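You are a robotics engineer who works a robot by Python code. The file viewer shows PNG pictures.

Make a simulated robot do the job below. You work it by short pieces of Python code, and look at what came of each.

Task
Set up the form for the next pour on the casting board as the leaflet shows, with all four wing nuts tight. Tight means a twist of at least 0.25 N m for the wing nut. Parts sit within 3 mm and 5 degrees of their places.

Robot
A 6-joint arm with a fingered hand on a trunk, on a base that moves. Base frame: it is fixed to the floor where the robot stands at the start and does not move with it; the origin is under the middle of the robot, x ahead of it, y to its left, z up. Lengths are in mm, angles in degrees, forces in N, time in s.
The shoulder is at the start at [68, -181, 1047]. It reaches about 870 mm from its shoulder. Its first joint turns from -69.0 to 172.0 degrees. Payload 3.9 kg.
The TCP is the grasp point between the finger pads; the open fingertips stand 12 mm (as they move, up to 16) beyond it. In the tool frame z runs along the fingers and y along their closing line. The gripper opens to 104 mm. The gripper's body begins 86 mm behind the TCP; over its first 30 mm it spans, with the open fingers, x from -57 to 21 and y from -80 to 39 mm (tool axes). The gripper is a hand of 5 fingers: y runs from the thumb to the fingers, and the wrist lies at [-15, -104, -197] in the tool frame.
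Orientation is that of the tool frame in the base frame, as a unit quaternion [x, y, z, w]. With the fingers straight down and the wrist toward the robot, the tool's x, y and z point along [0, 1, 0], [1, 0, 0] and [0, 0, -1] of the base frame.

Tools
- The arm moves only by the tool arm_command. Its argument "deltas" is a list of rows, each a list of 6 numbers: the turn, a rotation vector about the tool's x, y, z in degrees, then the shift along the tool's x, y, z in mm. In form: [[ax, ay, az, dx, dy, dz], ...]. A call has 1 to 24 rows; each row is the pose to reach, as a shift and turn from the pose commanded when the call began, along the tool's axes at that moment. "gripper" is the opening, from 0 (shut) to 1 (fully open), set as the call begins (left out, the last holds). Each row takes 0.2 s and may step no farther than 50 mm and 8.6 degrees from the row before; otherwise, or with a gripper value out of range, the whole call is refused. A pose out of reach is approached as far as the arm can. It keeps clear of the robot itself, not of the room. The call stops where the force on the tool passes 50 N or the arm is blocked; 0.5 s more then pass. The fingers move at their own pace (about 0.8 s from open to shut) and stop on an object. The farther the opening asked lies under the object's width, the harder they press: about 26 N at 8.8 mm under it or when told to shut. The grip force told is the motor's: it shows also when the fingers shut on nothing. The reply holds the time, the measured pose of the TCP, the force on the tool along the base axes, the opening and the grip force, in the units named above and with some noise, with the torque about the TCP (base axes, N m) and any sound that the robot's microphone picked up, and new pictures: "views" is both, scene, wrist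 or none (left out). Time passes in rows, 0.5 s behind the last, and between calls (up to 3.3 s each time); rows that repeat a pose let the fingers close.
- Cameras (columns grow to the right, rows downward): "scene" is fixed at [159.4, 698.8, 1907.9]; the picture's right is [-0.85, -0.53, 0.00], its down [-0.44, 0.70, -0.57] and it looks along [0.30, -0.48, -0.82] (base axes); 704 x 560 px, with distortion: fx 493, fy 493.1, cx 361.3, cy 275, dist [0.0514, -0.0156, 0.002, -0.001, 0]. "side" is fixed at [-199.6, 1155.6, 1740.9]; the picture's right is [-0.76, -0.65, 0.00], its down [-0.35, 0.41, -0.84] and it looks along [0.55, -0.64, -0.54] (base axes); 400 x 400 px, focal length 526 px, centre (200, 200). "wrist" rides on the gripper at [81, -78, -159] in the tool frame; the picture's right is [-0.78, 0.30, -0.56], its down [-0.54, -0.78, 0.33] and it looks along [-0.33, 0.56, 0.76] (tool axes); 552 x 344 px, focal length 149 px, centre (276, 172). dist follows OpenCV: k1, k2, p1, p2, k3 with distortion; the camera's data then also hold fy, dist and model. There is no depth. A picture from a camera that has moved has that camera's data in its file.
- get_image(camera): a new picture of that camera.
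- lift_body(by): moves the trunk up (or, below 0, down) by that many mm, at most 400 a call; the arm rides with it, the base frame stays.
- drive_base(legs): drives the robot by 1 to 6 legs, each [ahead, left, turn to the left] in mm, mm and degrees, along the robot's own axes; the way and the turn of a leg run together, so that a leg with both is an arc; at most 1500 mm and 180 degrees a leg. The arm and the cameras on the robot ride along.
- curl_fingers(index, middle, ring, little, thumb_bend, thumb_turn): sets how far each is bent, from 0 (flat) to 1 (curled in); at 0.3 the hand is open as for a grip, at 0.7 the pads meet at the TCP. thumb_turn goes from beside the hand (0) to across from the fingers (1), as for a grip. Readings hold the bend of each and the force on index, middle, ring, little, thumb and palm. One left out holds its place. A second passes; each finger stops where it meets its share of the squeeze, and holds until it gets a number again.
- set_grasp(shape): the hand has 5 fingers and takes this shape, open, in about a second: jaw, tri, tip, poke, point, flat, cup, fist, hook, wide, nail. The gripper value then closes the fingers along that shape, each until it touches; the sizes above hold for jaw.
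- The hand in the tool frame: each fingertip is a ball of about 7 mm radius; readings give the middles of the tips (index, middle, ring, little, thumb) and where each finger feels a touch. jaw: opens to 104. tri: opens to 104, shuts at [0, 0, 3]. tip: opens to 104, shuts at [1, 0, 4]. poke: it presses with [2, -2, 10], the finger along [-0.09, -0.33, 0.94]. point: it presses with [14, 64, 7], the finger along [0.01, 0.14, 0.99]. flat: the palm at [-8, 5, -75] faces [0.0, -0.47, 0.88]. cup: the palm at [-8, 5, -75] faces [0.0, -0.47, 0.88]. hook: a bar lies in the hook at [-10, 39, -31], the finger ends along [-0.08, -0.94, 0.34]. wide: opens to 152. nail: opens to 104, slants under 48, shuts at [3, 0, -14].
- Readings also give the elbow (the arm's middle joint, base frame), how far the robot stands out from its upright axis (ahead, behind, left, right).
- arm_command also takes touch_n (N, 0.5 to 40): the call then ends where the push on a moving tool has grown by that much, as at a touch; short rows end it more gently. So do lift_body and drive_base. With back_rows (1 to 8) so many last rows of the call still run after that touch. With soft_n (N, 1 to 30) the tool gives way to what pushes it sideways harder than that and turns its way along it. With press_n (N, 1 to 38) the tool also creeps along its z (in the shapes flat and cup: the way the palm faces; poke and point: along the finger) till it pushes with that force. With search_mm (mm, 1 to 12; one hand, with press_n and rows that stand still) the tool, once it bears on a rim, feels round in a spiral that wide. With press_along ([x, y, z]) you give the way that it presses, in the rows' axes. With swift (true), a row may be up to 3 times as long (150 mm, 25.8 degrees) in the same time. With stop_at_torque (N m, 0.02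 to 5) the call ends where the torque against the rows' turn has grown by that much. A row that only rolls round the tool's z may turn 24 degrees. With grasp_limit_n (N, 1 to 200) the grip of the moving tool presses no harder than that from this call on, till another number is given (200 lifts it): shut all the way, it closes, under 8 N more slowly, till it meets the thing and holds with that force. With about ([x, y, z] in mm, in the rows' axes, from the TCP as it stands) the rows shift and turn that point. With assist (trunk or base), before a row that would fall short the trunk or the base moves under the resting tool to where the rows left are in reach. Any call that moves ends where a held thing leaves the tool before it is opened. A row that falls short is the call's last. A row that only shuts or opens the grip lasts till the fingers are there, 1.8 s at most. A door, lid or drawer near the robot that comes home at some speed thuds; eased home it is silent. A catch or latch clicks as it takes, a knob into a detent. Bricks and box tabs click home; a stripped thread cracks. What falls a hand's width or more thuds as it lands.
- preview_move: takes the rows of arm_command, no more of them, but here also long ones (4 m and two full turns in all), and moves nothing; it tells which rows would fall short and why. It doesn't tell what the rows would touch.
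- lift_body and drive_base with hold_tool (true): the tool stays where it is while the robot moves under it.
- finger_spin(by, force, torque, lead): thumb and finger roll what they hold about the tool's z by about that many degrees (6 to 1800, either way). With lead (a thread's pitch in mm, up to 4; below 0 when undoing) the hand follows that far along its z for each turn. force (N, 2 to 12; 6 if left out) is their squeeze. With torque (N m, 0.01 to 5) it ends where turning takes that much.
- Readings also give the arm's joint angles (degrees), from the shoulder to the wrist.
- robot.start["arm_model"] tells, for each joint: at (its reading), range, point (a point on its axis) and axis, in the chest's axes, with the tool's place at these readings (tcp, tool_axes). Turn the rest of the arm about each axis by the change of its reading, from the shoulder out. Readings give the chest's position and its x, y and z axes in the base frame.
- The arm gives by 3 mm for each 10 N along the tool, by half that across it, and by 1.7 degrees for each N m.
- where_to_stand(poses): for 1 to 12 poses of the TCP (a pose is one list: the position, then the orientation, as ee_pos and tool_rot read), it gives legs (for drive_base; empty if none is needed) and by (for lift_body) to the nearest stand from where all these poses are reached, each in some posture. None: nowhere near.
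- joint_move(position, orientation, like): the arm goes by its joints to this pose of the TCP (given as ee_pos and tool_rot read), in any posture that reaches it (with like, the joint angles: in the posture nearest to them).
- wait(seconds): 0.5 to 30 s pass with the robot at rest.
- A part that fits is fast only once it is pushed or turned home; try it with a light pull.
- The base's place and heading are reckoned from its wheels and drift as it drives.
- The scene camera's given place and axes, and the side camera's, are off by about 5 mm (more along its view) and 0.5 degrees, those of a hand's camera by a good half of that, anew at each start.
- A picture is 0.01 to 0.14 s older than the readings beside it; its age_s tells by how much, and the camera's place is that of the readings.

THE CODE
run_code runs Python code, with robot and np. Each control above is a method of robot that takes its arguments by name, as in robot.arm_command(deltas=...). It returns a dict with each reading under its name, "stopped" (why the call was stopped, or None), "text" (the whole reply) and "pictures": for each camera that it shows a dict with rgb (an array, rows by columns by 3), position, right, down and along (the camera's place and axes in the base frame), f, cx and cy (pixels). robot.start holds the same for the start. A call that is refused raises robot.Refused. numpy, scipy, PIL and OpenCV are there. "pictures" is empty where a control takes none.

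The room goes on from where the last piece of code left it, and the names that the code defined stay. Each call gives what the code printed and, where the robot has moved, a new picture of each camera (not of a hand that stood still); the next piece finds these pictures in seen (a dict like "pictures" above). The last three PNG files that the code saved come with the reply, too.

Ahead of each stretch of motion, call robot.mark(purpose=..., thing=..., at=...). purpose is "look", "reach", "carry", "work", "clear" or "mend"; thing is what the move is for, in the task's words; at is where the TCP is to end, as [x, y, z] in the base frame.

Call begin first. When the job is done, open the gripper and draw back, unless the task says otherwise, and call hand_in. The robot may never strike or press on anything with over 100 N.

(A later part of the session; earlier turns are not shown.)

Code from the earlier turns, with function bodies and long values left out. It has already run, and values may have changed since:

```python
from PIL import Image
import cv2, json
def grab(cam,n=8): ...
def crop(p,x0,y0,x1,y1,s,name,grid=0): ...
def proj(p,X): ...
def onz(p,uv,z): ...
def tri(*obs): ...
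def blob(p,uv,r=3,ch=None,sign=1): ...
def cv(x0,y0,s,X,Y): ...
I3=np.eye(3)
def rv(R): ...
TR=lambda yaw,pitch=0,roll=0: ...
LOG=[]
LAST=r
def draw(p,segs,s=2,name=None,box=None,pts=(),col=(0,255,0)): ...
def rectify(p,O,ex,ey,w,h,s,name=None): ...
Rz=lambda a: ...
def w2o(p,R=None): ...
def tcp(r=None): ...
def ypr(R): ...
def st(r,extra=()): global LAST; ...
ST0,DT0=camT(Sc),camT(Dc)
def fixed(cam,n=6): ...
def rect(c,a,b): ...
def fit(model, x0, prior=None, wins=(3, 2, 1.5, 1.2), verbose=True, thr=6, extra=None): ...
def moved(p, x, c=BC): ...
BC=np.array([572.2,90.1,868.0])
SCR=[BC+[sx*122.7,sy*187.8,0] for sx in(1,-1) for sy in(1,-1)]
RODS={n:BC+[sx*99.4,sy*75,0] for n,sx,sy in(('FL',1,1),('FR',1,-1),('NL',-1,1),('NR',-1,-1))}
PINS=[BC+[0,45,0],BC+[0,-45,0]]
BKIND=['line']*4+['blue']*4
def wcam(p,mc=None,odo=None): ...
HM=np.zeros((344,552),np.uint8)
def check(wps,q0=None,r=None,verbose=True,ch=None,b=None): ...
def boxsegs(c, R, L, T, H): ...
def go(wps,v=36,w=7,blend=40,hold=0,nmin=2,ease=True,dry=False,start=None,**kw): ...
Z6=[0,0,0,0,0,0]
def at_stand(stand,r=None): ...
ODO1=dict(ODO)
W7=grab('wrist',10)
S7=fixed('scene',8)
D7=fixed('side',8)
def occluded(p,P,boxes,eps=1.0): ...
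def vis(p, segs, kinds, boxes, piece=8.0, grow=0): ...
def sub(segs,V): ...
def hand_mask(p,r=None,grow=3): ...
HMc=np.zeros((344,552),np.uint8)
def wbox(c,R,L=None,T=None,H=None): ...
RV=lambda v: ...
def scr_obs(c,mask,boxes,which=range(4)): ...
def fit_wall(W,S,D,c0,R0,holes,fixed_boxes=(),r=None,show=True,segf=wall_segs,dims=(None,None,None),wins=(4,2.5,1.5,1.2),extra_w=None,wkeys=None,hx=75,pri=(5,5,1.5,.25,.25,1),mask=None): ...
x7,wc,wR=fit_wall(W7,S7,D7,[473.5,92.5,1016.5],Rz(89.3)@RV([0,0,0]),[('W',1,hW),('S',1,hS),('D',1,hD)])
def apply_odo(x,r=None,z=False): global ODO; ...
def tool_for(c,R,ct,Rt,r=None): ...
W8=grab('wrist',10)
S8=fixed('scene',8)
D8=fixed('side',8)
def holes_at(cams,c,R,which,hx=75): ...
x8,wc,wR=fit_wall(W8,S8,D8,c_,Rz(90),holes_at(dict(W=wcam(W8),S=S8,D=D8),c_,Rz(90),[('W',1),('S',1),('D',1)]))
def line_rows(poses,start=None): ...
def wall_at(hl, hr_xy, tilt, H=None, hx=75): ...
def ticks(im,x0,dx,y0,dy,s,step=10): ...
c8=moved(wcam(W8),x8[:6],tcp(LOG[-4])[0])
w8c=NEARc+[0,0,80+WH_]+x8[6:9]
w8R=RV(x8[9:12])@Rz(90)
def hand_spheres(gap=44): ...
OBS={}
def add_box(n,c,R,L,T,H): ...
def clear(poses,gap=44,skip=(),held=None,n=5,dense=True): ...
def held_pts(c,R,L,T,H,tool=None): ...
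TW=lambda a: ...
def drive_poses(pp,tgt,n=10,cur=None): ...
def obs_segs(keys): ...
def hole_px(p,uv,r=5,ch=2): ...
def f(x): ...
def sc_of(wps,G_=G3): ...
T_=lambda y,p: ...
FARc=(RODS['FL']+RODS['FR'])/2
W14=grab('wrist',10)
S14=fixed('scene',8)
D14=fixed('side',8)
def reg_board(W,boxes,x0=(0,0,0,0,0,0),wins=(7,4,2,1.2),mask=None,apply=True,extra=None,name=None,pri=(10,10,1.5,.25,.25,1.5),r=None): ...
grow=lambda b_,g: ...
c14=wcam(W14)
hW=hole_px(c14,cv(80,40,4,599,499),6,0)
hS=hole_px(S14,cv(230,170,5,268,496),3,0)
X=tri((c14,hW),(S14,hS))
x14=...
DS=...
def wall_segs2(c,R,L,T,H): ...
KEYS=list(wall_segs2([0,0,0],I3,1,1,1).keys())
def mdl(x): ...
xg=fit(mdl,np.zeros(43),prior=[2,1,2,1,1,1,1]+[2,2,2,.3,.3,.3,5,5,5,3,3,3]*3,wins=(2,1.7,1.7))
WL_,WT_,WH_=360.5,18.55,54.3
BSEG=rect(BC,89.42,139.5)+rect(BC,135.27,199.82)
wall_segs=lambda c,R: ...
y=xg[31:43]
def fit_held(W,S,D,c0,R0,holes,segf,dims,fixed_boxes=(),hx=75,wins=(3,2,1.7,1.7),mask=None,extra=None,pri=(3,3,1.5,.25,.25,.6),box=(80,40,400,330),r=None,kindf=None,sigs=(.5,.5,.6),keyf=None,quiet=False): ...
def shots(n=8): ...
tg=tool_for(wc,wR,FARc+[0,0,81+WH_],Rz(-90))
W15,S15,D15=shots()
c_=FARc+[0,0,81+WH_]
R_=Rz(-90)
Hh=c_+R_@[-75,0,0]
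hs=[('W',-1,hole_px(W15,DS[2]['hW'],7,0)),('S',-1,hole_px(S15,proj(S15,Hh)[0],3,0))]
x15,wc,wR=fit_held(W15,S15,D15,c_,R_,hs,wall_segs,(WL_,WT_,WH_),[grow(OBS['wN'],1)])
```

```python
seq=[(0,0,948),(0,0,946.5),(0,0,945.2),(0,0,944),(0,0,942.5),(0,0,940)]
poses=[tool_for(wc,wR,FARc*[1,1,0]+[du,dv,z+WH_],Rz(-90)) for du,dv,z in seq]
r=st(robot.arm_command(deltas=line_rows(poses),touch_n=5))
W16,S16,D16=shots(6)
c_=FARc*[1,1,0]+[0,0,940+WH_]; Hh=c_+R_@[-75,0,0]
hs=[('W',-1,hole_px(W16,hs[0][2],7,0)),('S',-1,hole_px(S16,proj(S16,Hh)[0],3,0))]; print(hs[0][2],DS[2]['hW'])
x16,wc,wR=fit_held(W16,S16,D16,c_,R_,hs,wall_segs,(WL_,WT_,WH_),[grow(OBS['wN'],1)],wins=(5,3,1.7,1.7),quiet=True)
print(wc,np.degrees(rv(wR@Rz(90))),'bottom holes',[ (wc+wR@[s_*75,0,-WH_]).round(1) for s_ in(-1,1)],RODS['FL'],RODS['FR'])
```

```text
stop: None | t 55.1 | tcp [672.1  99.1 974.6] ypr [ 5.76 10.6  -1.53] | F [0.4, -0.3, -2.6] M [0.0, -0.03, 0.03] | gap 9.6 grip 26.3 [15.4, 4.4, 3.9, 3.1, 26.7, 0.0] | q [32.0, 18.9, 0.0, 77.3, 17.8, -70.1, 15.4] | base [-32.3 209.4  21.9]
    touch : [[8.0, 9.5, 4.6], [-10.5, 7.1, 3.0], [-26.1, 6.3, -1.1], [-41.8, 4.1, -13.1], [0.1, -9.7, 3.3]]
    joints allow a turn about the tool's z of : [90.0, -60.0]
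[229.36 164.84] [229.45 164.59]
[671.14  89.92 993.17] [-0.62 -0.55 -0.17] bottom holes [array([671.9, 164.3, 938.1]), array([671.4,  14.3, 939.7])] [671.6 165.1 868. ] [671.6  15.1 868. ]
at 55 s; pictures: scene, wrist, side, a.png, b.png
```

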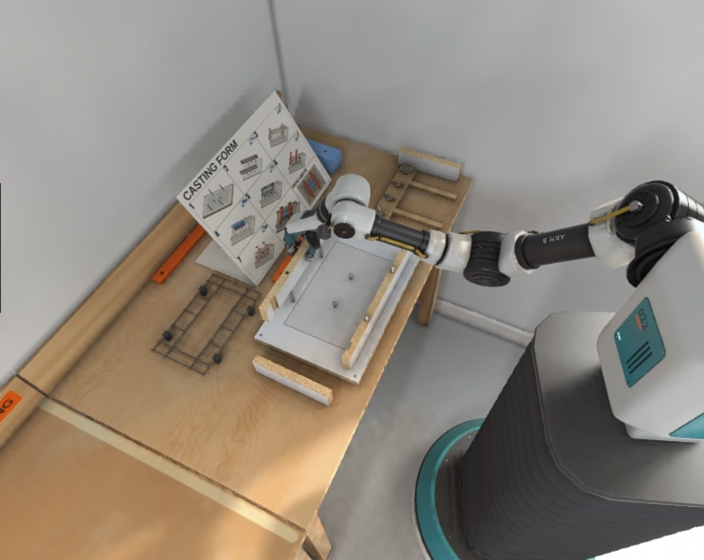

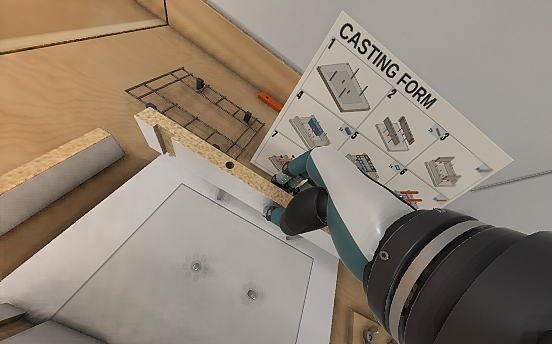

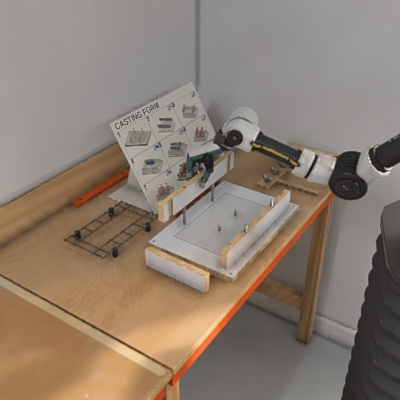

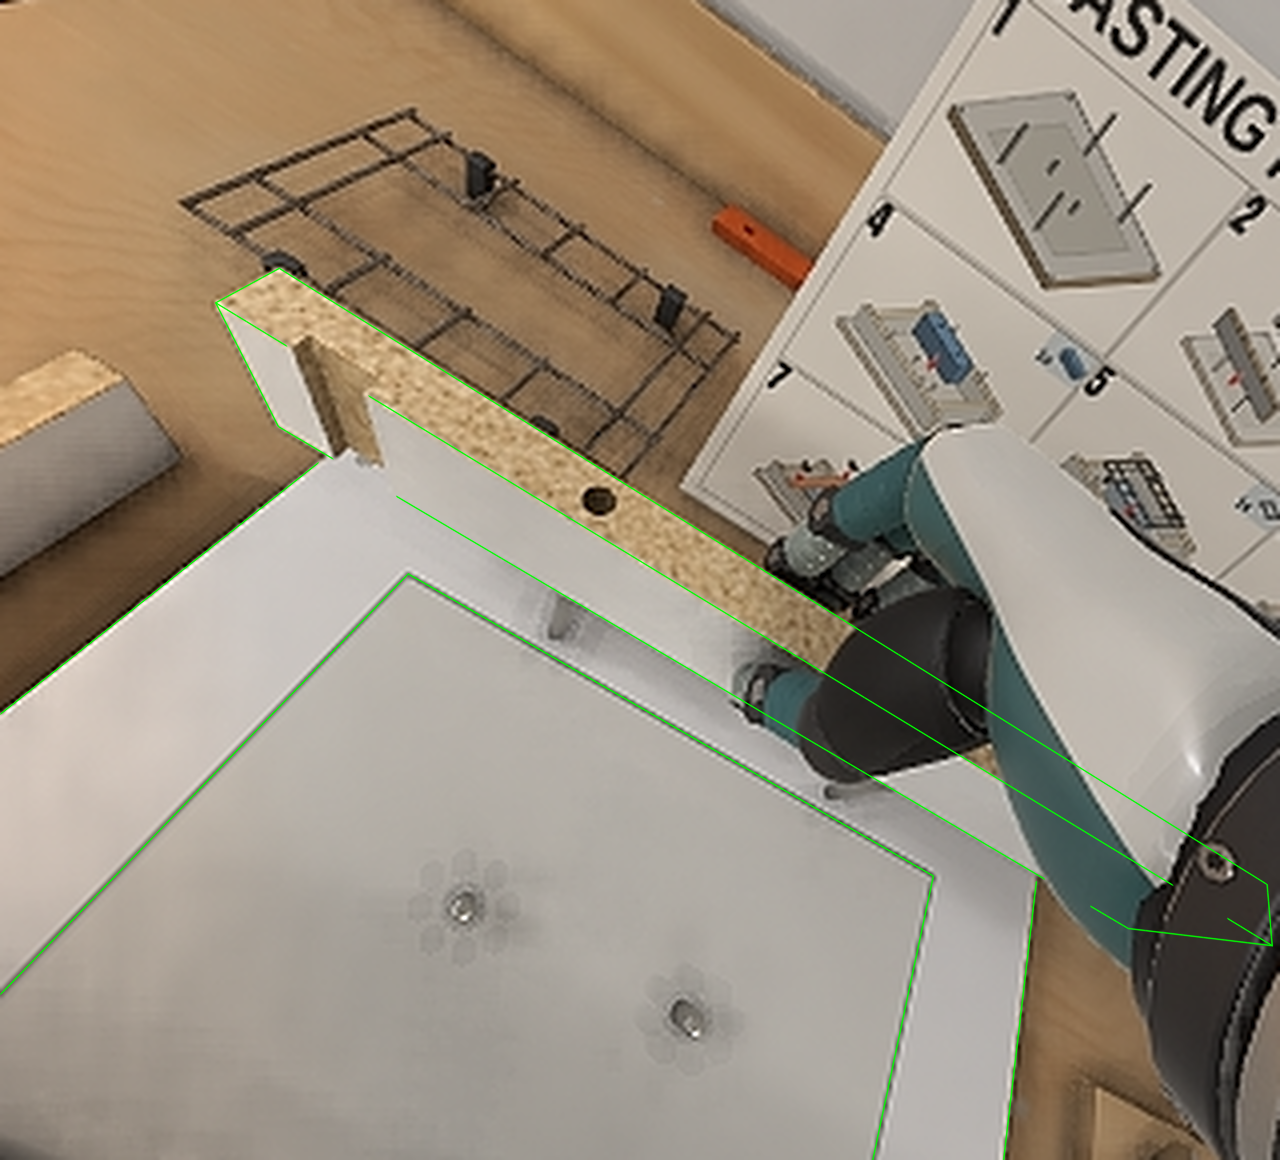

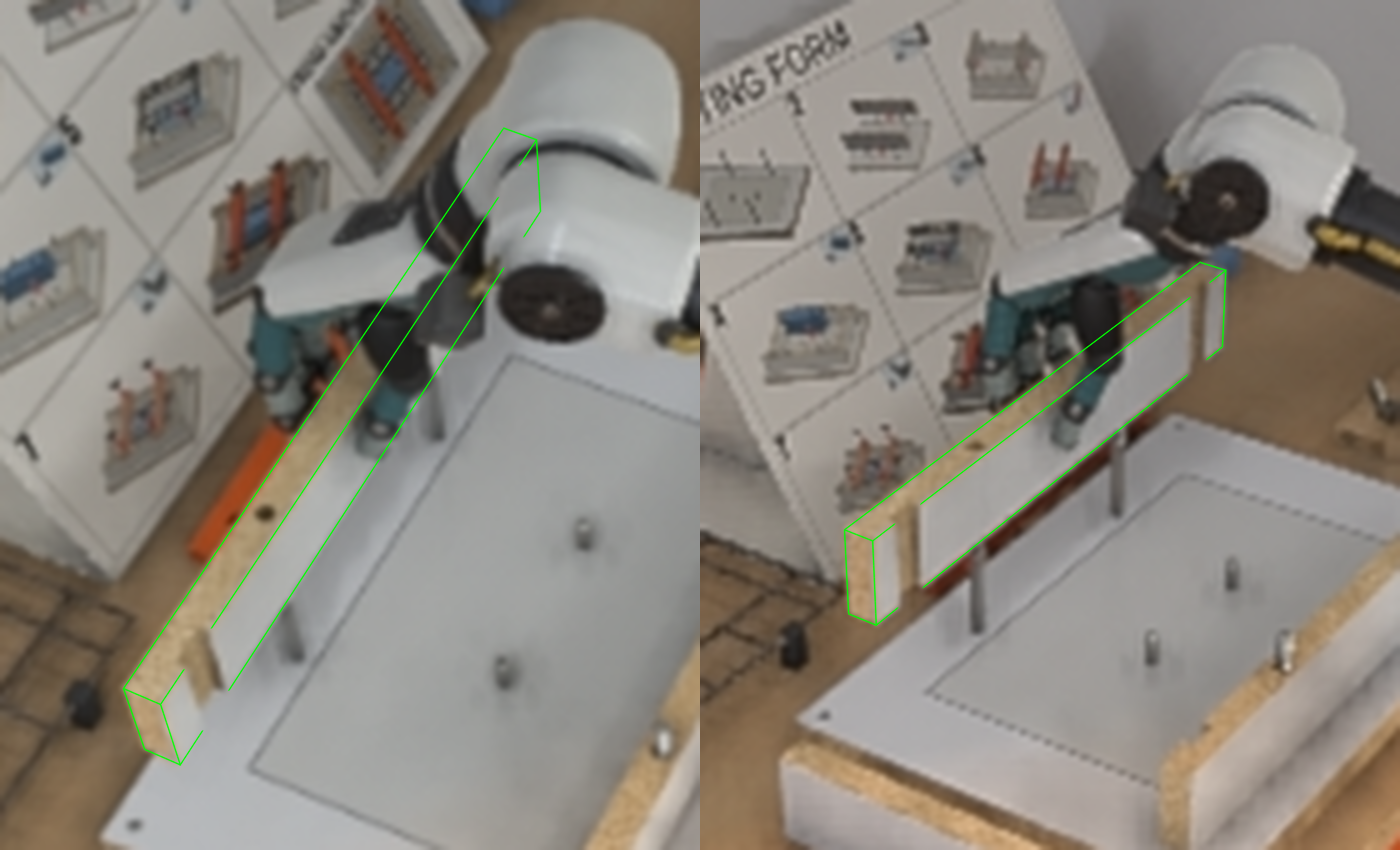

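```python
poses=[tool_for(wc,wR,FARc*[1,1,0]+[-.2,0,z+WH_],RV([-.15,-.2,-.2])@Rz(-90)) for z in (934,924,914,904,894,884,876,872,869.5,867.5,865.5,863.5)]
r=st(robot.arm_command(deltas=line_rows(poses),touch_n=7))
W17,S17,D17=shots(6)
c_=FARc+[0,0,WH_]
x17,wc,wR=fit_held(W17,S17,D17,c_,R_,[],wall_segs,(WL_,WT_,WH_),[grow(OBS['wN'],1)],wins=(4,3,1.7,1.7),quiet=True)
print(x17[:6],wc,np.degrees(rv(wR@Rz(90))),'bottom holes',[ (wc+wR@[s_*75,0,-WH_]).round(1) for s_ in(-1,1)],RODS['FL'],RODS['FR'])
```

```text
stop: None | t 58.8 | tcp [672.5  99.4 902.4] ypr [ 5.89 11.26 -0.88] | F [1.4, -0.5, 3.4] M [0.02, 0.01, 0.13] | gap 9.3 grip 26.0 [15.7, 4.3, 2.5, 3.7, 25.5, 0.0] | q [31.0, 17.1, 0.0, 66.2, 18.4, -58.8, 12.2] | base [-32.3 209.4  21.9]
    touch : [[5.8, 8.8, 4.7], [-9.6, 8.3, 4.3], [-26.1, 5.9, -0.7], [-42.7, 3.9, -12.7], [-0.6, -10.3, 2.9]]
    joints allow a turn about the tool's z of : [80.0, -50.0]
[-0.28 -0.37 -0.03 -0.02  0.2   0.09] [670.94  89.2  923.92] [-0.45 -0.26 -0.65] bottom holes [array([672. , 163.8, 869. ]), array([670.3,  13.8, 870.2])] [671.6 165.1 868. ] [671.6  15.1 868. ]
at 59 s; pictures: scene, wrist, side, a.png, b.png
```

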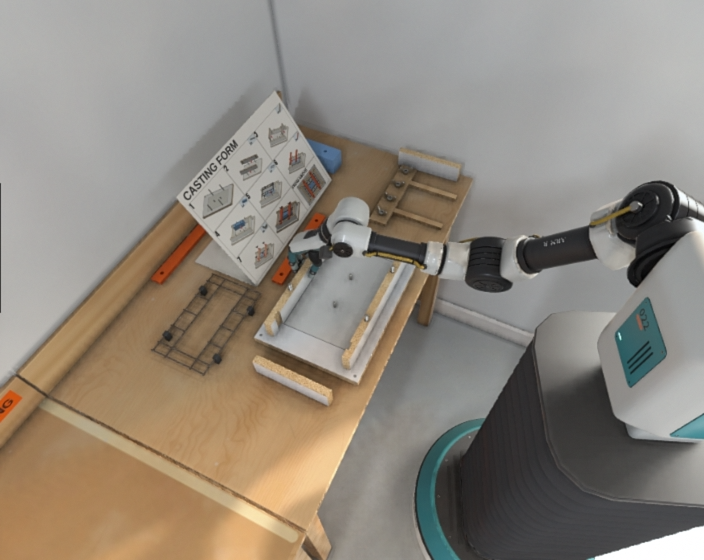

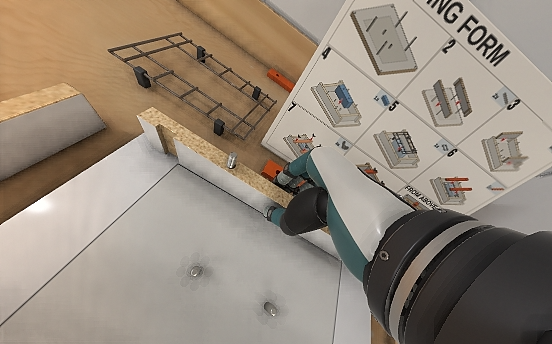

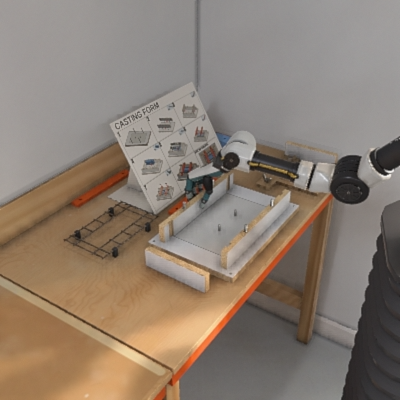

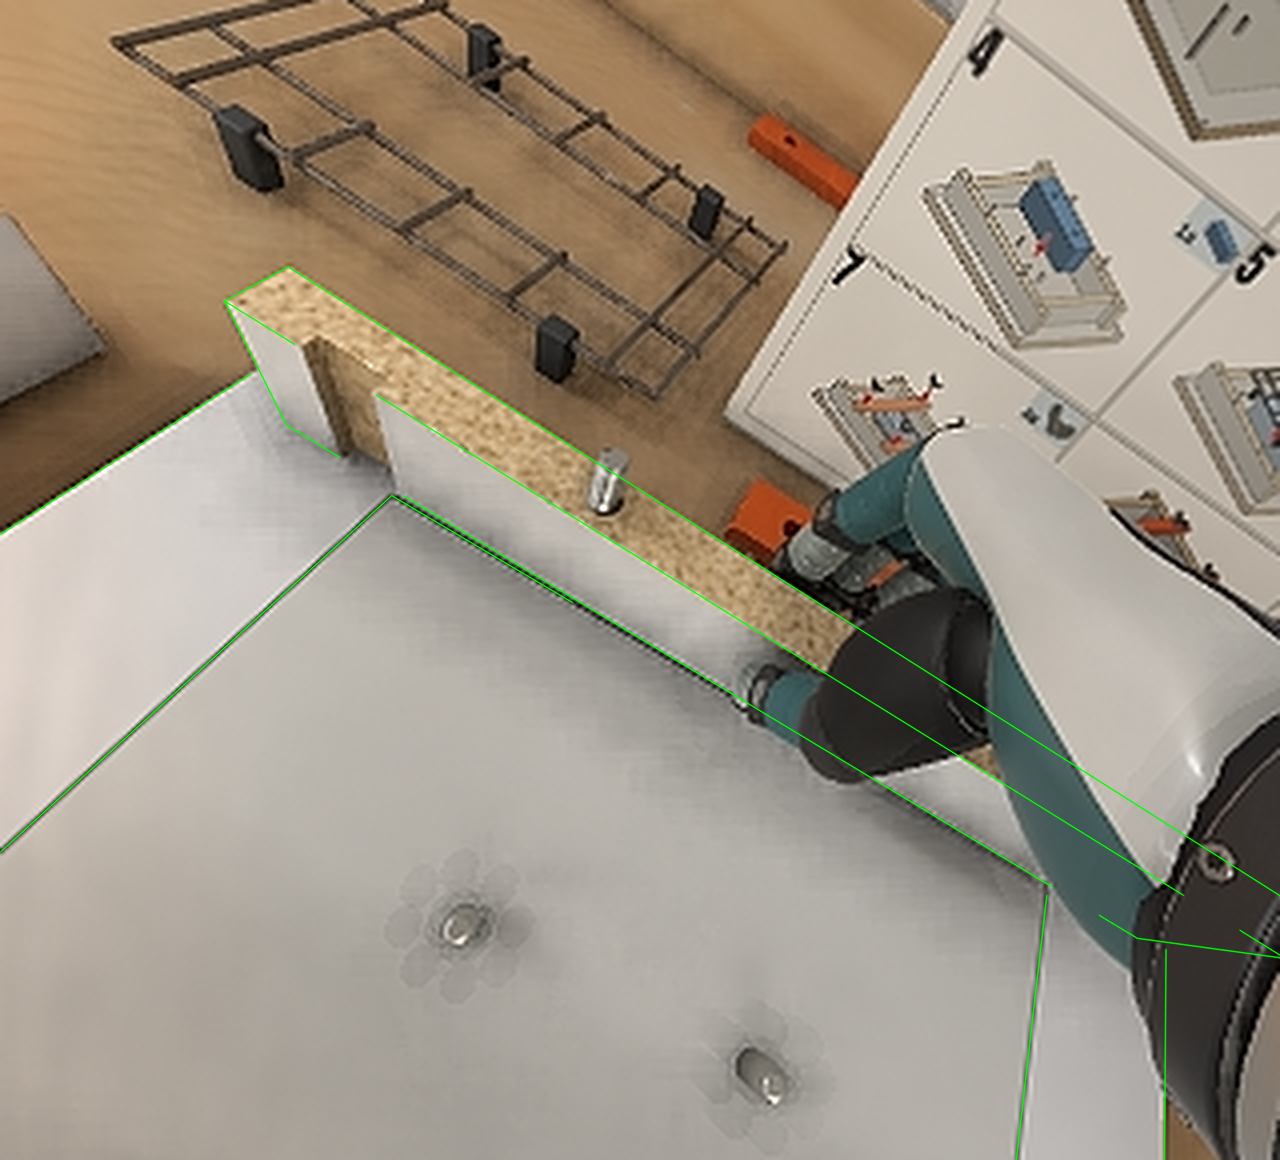

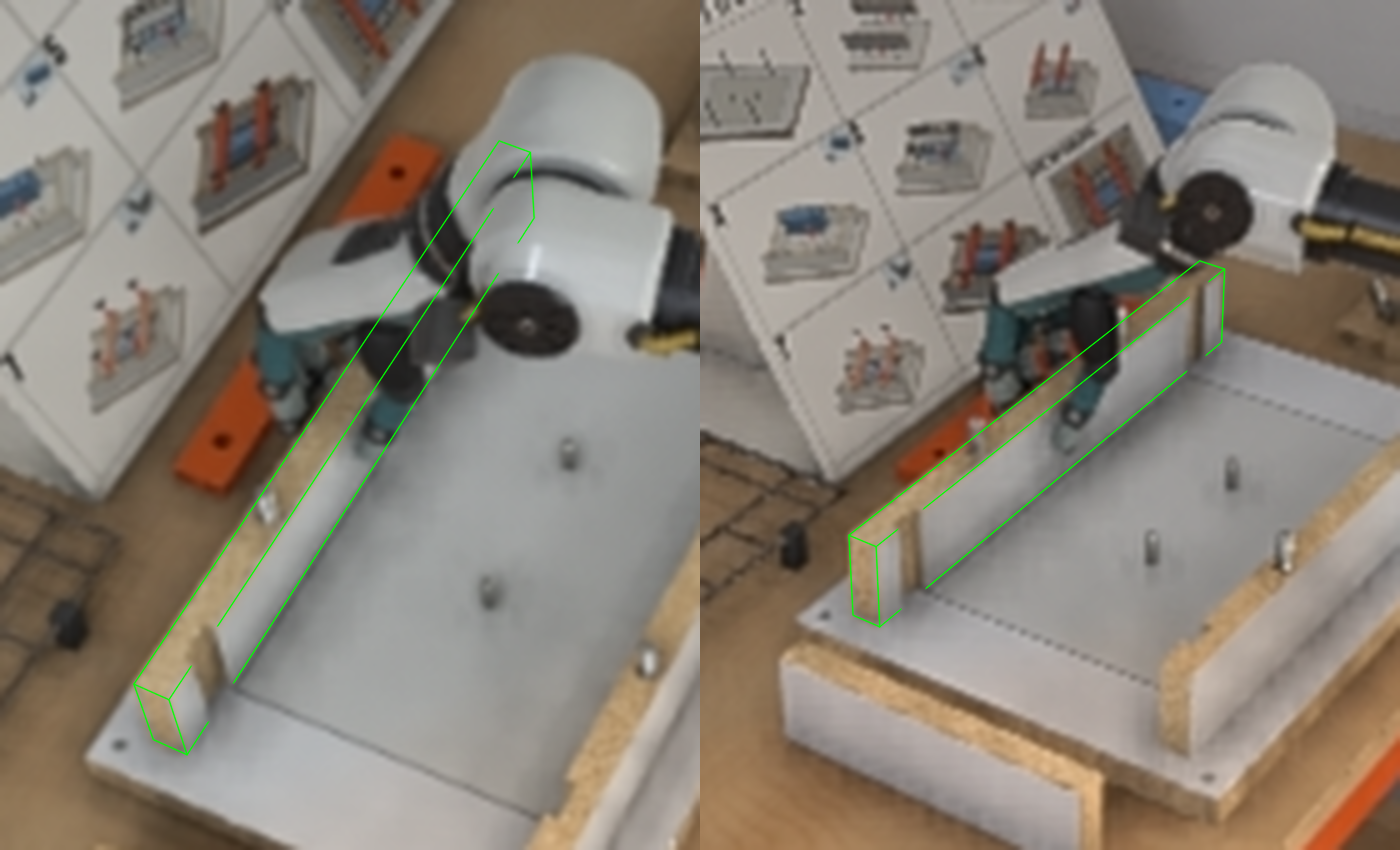

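```python
apply_odo(x17); DW17=dict(c=moved(wcam(W17),[0,0,x17[2],x17[3],x17[4],0],tcp()[0]))
add_box('wF',FARc+[0,0,55],Rz(90),360,18.5,55); OBS.pop('wR'); add_box('eL',[569,347.2,904],Rz(-1),188,18.5,54)
for i,X in enumerate(PINS): add_box('pin%d'%i,X+[0,0,21],I3,8,8,21)
p0,R0=tcp()
robot.mark(purpose='clear',thing='far side wall',at=w2o(p0+[0,0,70]).tolist())
r=st(robot.arm_command(deltas=[Z6],gripper=.38))
RgL=TR(89,-6)@TW(-5); pgL=np.array([569,347.2,880.])
wps=[(p0+[0,0,80],R0),(np.array([600,280,985.]),TR(65,0)),(pgL+[0,0,60],RgL)]
clear([(p0,R0)]+wps+[(pgL,RgL)],gap=39)
robot.mark(purpose='reach',thing='left end wall of the form',at=w2o(pgL).tolist())
r=go(wps,v=38,w=7.5,blend=50)
W18,S18,D18=shots(8); c18=wcam(W18)
draw(c18,obs_segs(('eL',)),4,'a.png',(80,60,400,330))
```

```text
stop: None | t 61.0 | tcp [672.4  98.9 902.6] ypr [ 5.98 11.35 -0.8 ] | F [-0.8, -0.1, -0.3] M [-0.01, -0.01, 0.03] | gap 40.5 grip 0.1 [0.0, 0.0, 0.1, 0.1, 0.1, 0.0] | q [31.0, 17.2, 0.0, 66.3, 18.5, -59.0, 12.2] | base [-32.7 207.8  22. ]
    mean force : [0.44, 0.04, -0.12]
    joints allow a turn about the tool's z of : [80.0, -50.0]
  clear: [('wF', 9, [0, -26, 3]), ('eL', 10, [5, 26, 4]), ('table', 19, [5, 26, 4]), ('board', 22, [-28, 26, 0]), ('rodFR', 25, [-41, 6, -88])]
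  check: joint margin 18, self 62 mm, room 85 mm, |q6| 58 end q [ 44.  -5.  61.  29. -86. -69.]
stop: None | t 64.5 | tcp [567.7 347.  935.7] ypr [94.16 -6.19  0.26] | F [-0.2, -1.2, 0.3] M [0.01, 0.0, 0.0] | gap 39.8 grip 0.0 [0.1, 0.1, 0.1, 0.0, 0.0, 0.1] | q [43.3, -4.8, 0.0, 61.3, 28.5, -85.6, -68.9] | base [-32.7 207.8  22. ]
    joints allow a turn about the tool's z of : [40.0, -30.0]
at 65 s; pictures: scene, wrist, side, a.png
```

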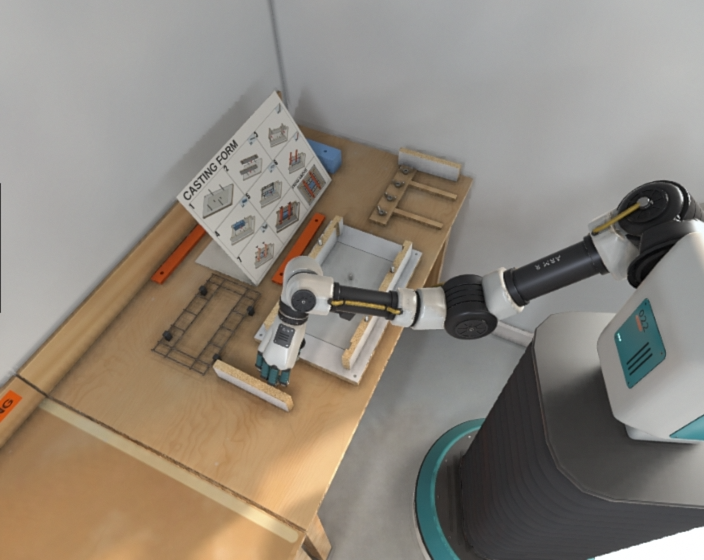

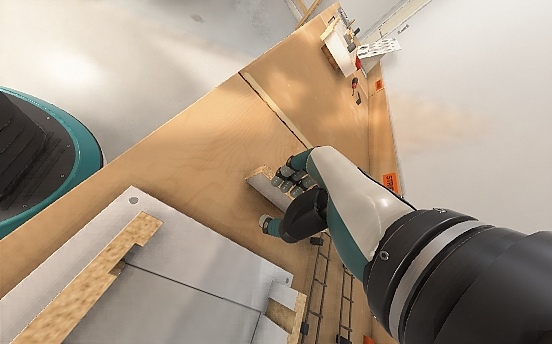

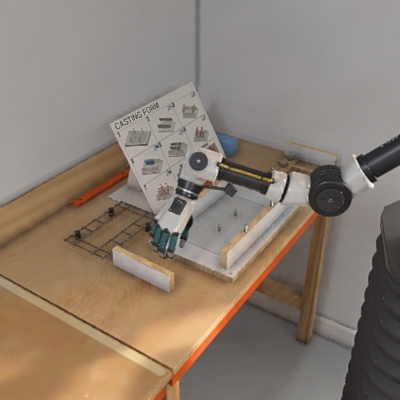

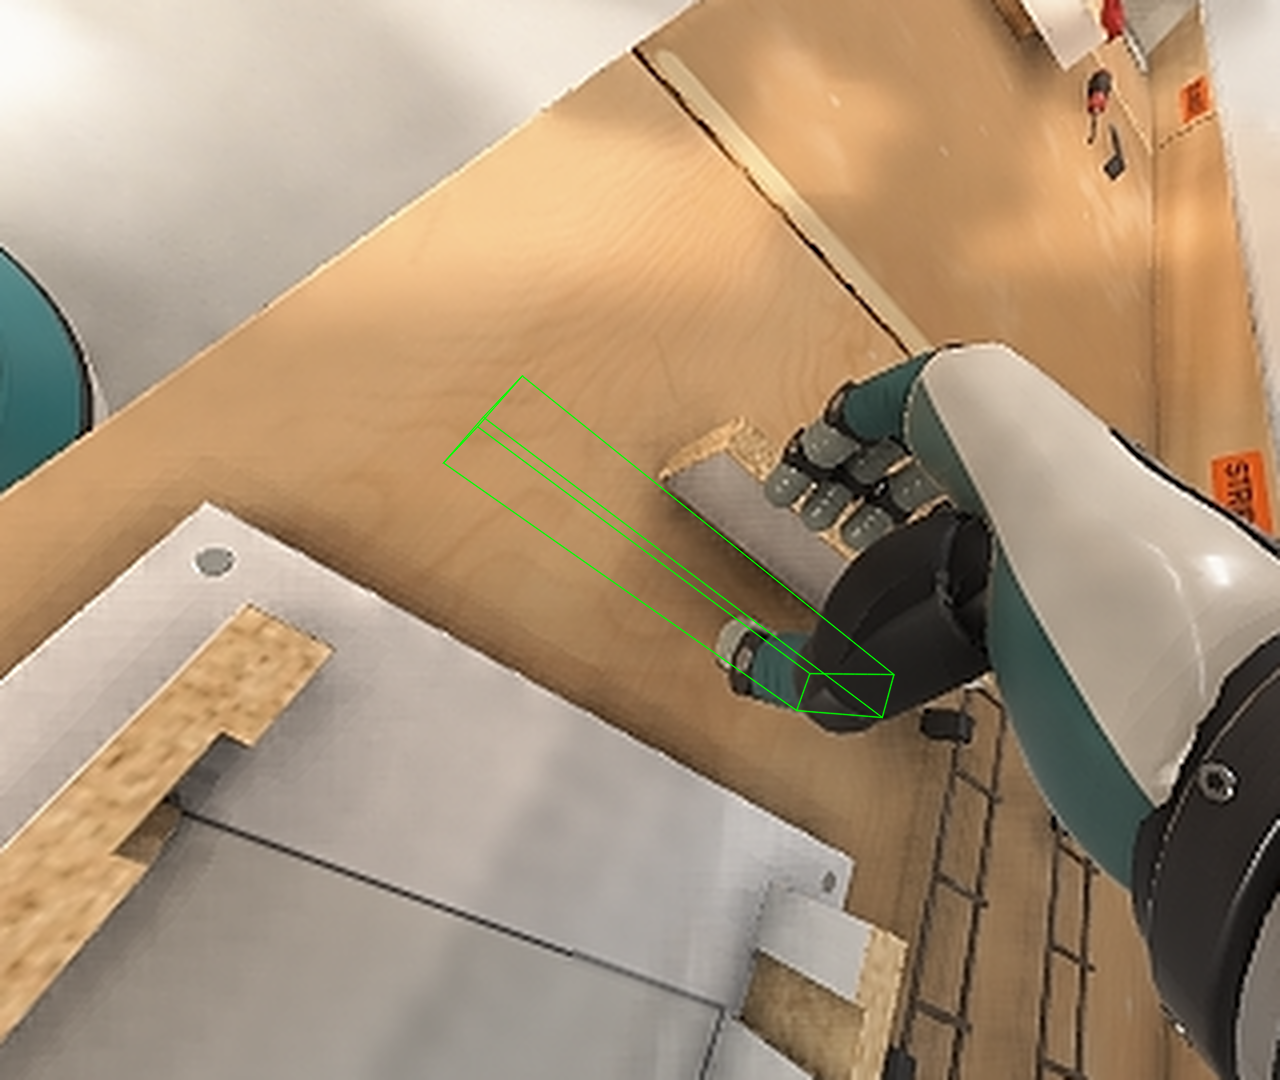

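```python
print(LOG[-1]['text'][:300])
a1,a2=onz(S18,(215.5,362),904),onz(S18,(291,399),904); print(a1,a2)
crop(S18,190,330,320,430,9,'b.png',10); crop(D18,95,225,195,305,11,'c.png',10)
d_=np.abs(S18['f32']-S17['f32']).mean(2); Image.fromarray(np.clip(cv2.resize(d_,None,fx=1.6,fy=1.6)*5,0,255).astype(np.uint8)).save('a.png')
```

```text
t: 64.5
ee_pos: [519.6, 410.7, 935.7]
tool_rot: [-0.097, 0.994, 0.003, 0.054]
wrist_force: [-0.2, -1.2, 0.3]
moment: [0.01, 0.0, 0.0]
finger_gap: 39.8
grasp_force: 0.0
shape: jaw
bend: [0.55, 0.55, 0.55, 0.55, 0.55, 1.0]
finger forces: [0.1, 0.1, 0.1, 0.0, 0.0, 0.1]
fingertips: [[5.9, 27.2, 3.6], [-
[733.12 390.06 904.  ] [541.1 394.  904. ]
at 65 s; pictures: b.png, c.png, a.png
```

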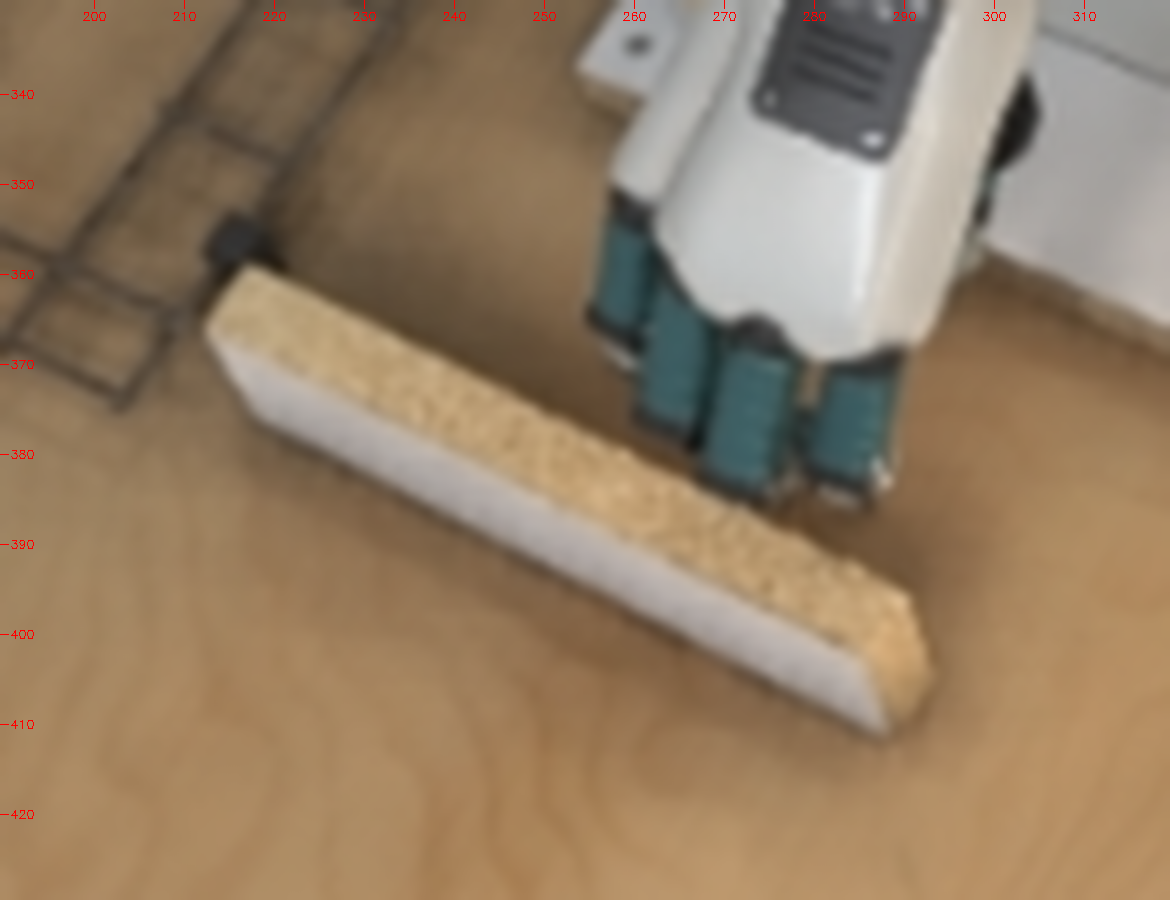

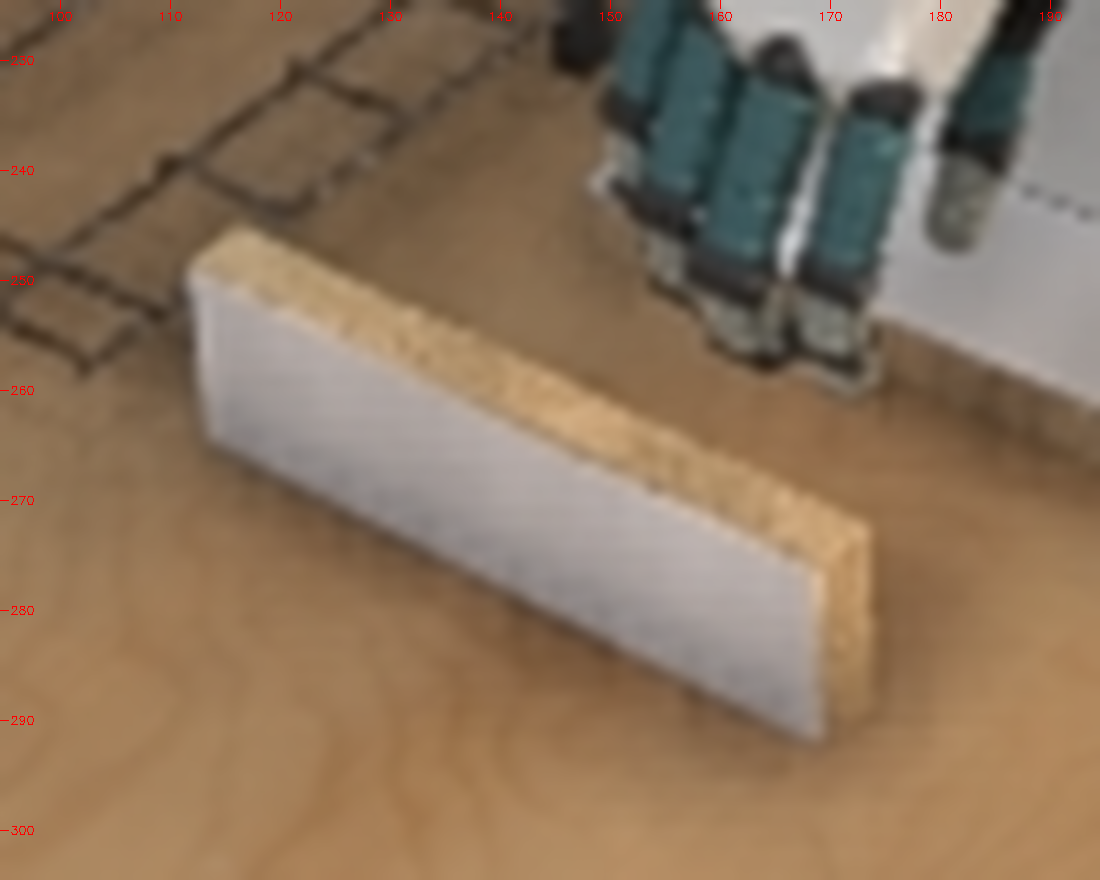

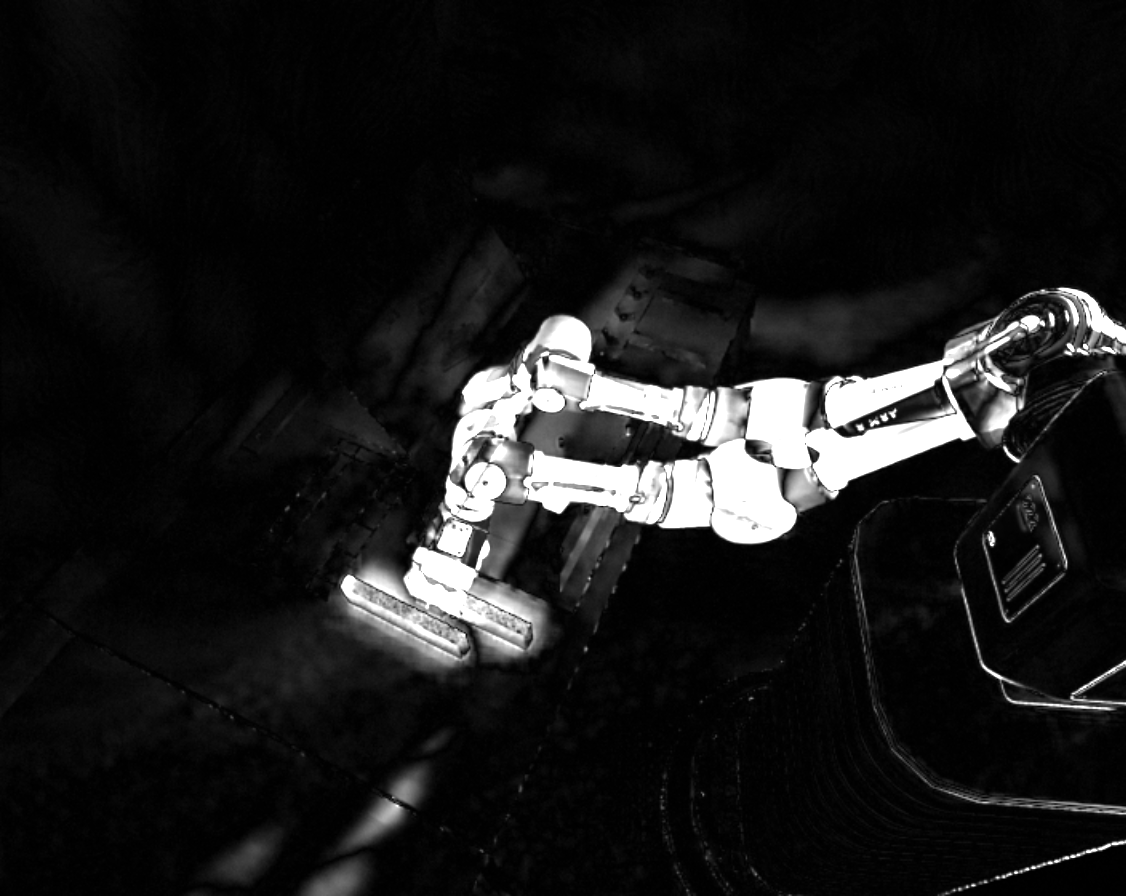

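```python
x18=reg_board(W18,[grow(OBS['wN'],1),grow(OBS['wF'],1)],wins=(3,2,1.5),mask=HM|HMc,pri=(3,3,1.5,.25,.25,.5))
c18=moved(wcam(W18),[0,0,x18[2],x18[3],x18[4],0],tcp()[0])
mS,mD=hand_mask(S18),hand_mask(D18)
def mdl(x):
    b_=boxsegs([640+x[0],394+x[1],850+x[5]+x[6]],Rz(-2.5+x[2]),x[3],x[4],x[5])
    return [dict(cam=S18,segs=[b_[k] for k in('tm','tp','te1','bp','v0p')],kind=['edge','chroma','edge','blue','chroma'],mask=mS),
            dict(cam=D18,segs=[b_[k] for k in('tp','bp','v1p','v0p','tm')],kind=['chroma','blue','blue','chroma','edge'],mask=mD),
            dict(cam=c18,segs=[b_[k] for k in('v0m','bm','te0')],kind=['chroma','edge','edge'],mask=HMc|HM)]
xe=fit(mdl,[0,0,0,188,18.5,53.5,0],prior=[9,9,4,2,.5,2,1],wins=(5,3,1.7,1.7))
eLc=np.array([640+xe[0],394+xe[1],850+xe[5]+xe[6]]); eLy=-2.5+xe[2]; print(eLc,eLy)
M=mdl(xe); Image.fromarray(np.hstack([draw(S18,M[0]['segs'],7,None,(200,340,300,420)),draw(D18,M[1]['segs'],7,None,(95,225,195,305))])).save('b.png')
im=rectify(c18,np.array([450,290,923.]),np.array([1,0,0]),np.array([0,-1,0]),245,90,6); Image.fromarray(ticks(im,450,1,290,-1,6,10)).save('a.png')
for pt in(-6,-14,-20):
    Rg=TR(90+eLy,pt)@TW(-5); pg=eLc*[1,1,0]+[0,0,880]; Rp=TR(90,pt)@TW(-5)
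    check([tcp(),(pg+[0,0,55],Rg),(pg,Rg),(pg+[0,0,80],Rg),(np.array([572,239,960]),Rp),(np.array([572,239,898]),Rp)])
```

```text
x [-0.7  -0.88  1.96  0.05 -0.29 -0.3 ] sd [0.31 0.28 0.44 0.21 0.18 0.04]
   edges [(0, 13, -0.03), (2, 69, -0.0), (3, 5, 0.17), (6, 83, -0.01), (7, 80, 0.02)]
x [  1.15  -0.02   0.85 188.03  18.52  52.34   0.65] sd [0.3  0.12 0.09 0.57 0.2  0.39 0.32]
   edges [(0, 24, 0.1), (1, 40, 0.06), (2, 3, 0.08), (3, 39, -0.04), (4, 4, -0.02)]
   edges [(0, 31, -0.06), (1, 30, -0.01), (2, 7, -0.08), (3, 7, -0.02), (4, 31, -0.01)]
   edges [(0, 8, -0.07), (1, 17, -0.09), (2, 4, -0.2)]
[641.15 393.98 902.99] -1.6504022055677865
  UNREACHED [622.61 382.01 935.17] 14.920037903454299 [ 75.  -4.   0.   2.  34. -59. -83.]
  UNREACHED [641.15 393.98 935.  ] 36.286511590438536 [ 74.  -5.   0.   2.  33. -59. -80.]
  UNREACHED [641.15 393.98 916.67] 42.15811244283954 [ 73.  -5.   0.   2.  33. -58. -81.]
  UNREACHED [641.15 393.98 898.33] 48.502707549417515 [ 71.  -5.   0.   2.  33. -57. -81.]
  UNREACHED [641.15 393.98 880.  ] 55.31365167237213 [ 70.  -5.   0.   2.  32. -55. -82.]
  UNREACHED [641.15 393.98 900.  ] 47.90655334380944 [ 72.  -5.   0.   2.  33. -57. -81.]
  UNREACHED [641.15 393.98 920.  ] 41.05517821521414 [ 73.  -5.   0.   2.  33. -58. -81.]
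  UNREACHED [641.15 393.98 940.  ] 34.768093098339506 [ 75.  -5.   0.   2.  33. -60. -80.]
  UNREACHED [641.15 393.98 960.  ] 29.05342387343904 [ 76.  -5.   0.   2.  33. -61. -79.]
  UNREACHED [631.27 371.84 960.  ] 10.517158046352366 [ 80.  -3.   0.   2.  36. -58. -85.]
  UNREACHED [621.39 349.7  960.  ] 5.688930709901468 [ 76.  -2.   0.   2.  36. -63. -85.]
  UNREACHED [611.51 327.56 960.  ] 1375.8516931659062 [ 170.    6.    0.    2.   71.  -27. -172.]
  UNREACHED [601.64 305.42 960.  ] 1468.5237040738712 [ 170.   21.    0.    2.  148.  -60. -172.]
  UNREACHED [591.76 283.28 960.  ] 1186.3256205537102 [ 170.   16.    0.    2.  -54.  115. -171.]
  UNREACHED [581.88 261.14 960.  ] 386.80458043641994 [  65.   15.    0.   10. -135.   72. -172.]
  UNREACHED [572. 239. 960.] 366.08782247947573 [  55.   17.    0.   29. -133.   80. -172.]
  UNREACHED [572.   239.   939.33] 389.2344521580395 [  59.   17.    0.   17. -133.   74. -172.]
  UNREACHED [572.   239.   918.67] 427.7582218014598 [  64.   17.    0.    6. -128.   69. -172.]
  UNREACHED [572. 239. 898.] 433.5227811794277 [  63.   17.    0.    5. -126.   66. -172.]
  check: joint margin -13, self 63 mm, room 101 mm, |q6| 27 end q [  63.   17.    5. -126.   66. -172.]
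  UNREACHED [641.15 393.98 935.  ] 11.583759129605827 [ 78.  -6.   0.   2.  33. -48. -87.]
  UNREACHED [641.15 393.98 916.67] 20.325191526528407 [ 72.  -6.   0.   2.  32. -51. -85.]
  UNREACHED [641.15 393.98 898.33] 27.122556424393792 [ 71.  -6.   0.   2.  32. -49. -86.]
  UNREACHED [641.15 393.98 880.  ] 34.438078545984915 [ 69.  -6.   0.   2.  32. -48. -86.]
  UNREACHED [641.15 393.98 900.  ] 26.48299406780057 [ 71.  -6.   0.   2.  32. -50. -86.]
  UNREACHED [641.15 393.98 920.  ] 19.146378628140845 [ 72.  -6.   0.   2.  32. -51. -85.]
  UNREACHED [641.15 393.98 940.  ] 11.05501597296117 [ 69.  -6.   0.  12.  30. -57. -82.]
  UNREACHED [641.15 393.98 960.  ] 3.497738317456483 [ 70.  -6.   0.  13.  29. -59. -81.]
  UNREACHED [631.27 371.84 960.  ] 1297.376987318877 [ 170.   -4.    0.    2.   69.  -55. -172.]
  UNREACHED [621.39 349.7  960.  ] 1417.6703271209178 [ 170.    7.    0.    2.  130.  -77. -172.]
  UNREACHED [611.51 327.56 960.  ] 1270.1709332902717 [ 170.   13.    0.    2.   98. -115. -172.]
  UNREACHED [601.64 305.42 960.  ] 1237.4457743370851 [ 170.   18.    0.    2.   26.  -52. -172.]
  UNREACHED [591.76 283.28 960.  ] 331.0469075130336 [  46.   13.    0.   50. -139.   77. -172.]
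  UNREACHED [581.88 261.14 960.  ] 358.1211346798675 [  50.   15.    0.   41. -135.   77. -172.]
  UNREACHED [572. 239. 960.] 353.7717592138815 [  45.   18.    0.   48. -133.   80. -172.]
  UNREACHED [572.   239.   939.33] 364.9568067651644 [  46.   17.    0.   43. -132.   77. -172.]
  UNREACHED [572.   239.   918.67] 378.47594016767823 [  47.   17.    0.   37. -132.   73. -172.]
  UNREACHED [572. 239. 898.] 396.79133463382607 [  49.   16.    0.   29. -131.   69. -172.]
  check: joint margin -13, self 20 mm, room 91 mm, |q6| 48 end q [  49.   16.   29. -131.   69. -172.]
  UNREACHED [641.15 393.98 898.33] 17.349789141978594 [ 61.  -7.   0.  20.  27. -52. -84.]
  UNREACHED [641.15 393.98 880.  ] 20.518103342050974 [ 56.  -7.   0.  27.  25. -54. -82.]
  UNREACHED [641.15 393.98 900.  ] 12.470731303517105 [ 64.  -7.   0.  14.  28. -50. -86.]
  UNREACHED [641.15 393.98 940.  ] 1200.6903034330996 [ 170.  -10.    0.    2.   79. -110. -172.]
  UNREACHED [641.15 393.98 960.  ] 1298.2025955739957 [ 170.  -14.    0.    2.   98.  -71. -172.]
  UNREACHED [631.27 371.84 960.  ] 1258.4147800480357 [ 170.  -17.    0.    2.  112. -115. -172.]
  UNREACHED [621.39 349.7  960.  ] 1182.1328605224244 [ 170.  -23.    0.    2.   85. -100. -172.]
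  UNREACHED [611.51 327.56 960.  ] 1252.705531715695 [ 170.  -22.    0.    2.  110. -104. -172.]
  UNREACHED [601.64 305.42 960.  ] 1171.4381775716656 [ 170.  -23.    0.    2.   89. -112. -172.]
  UNREACHED [591.76 283.28 960.  ] 1238.8241582586243 [ 170.  -23.    0.    2.  102.  -96. -172.]
  UNREACHED [581.88 261.14 960.  ] 1182.3006961357846 [ 170.  -22.    0.    2.   94. -115. -172.]
  UNREACHED [572. 239. 960.] 1226.0173748366715 [ 170.  -23.    0.    2.   97.  -94. -172.]
  UNREACHED [572.   239.   939.33] 1207.5375710557707 [ 170.  -22.    0.    2.   98. -115. -172.]
  UNREACHED [572.   239.   918.67] 1236.050900239881 [ 170.  -23.    0.    2.   92.  -96. -172.]
  UNREACHED [572. 239. 898.] 1257.1296774694006 [ 170.  -22.    0.    2.  105. -115. -172.]
  check: joint margin -13, self -87 mm, room 82 mm, |q6| 50 end q [ 170.  -22.    2.  105. -115. -172.]
at 65 s; pictures: b.png, a.png
```

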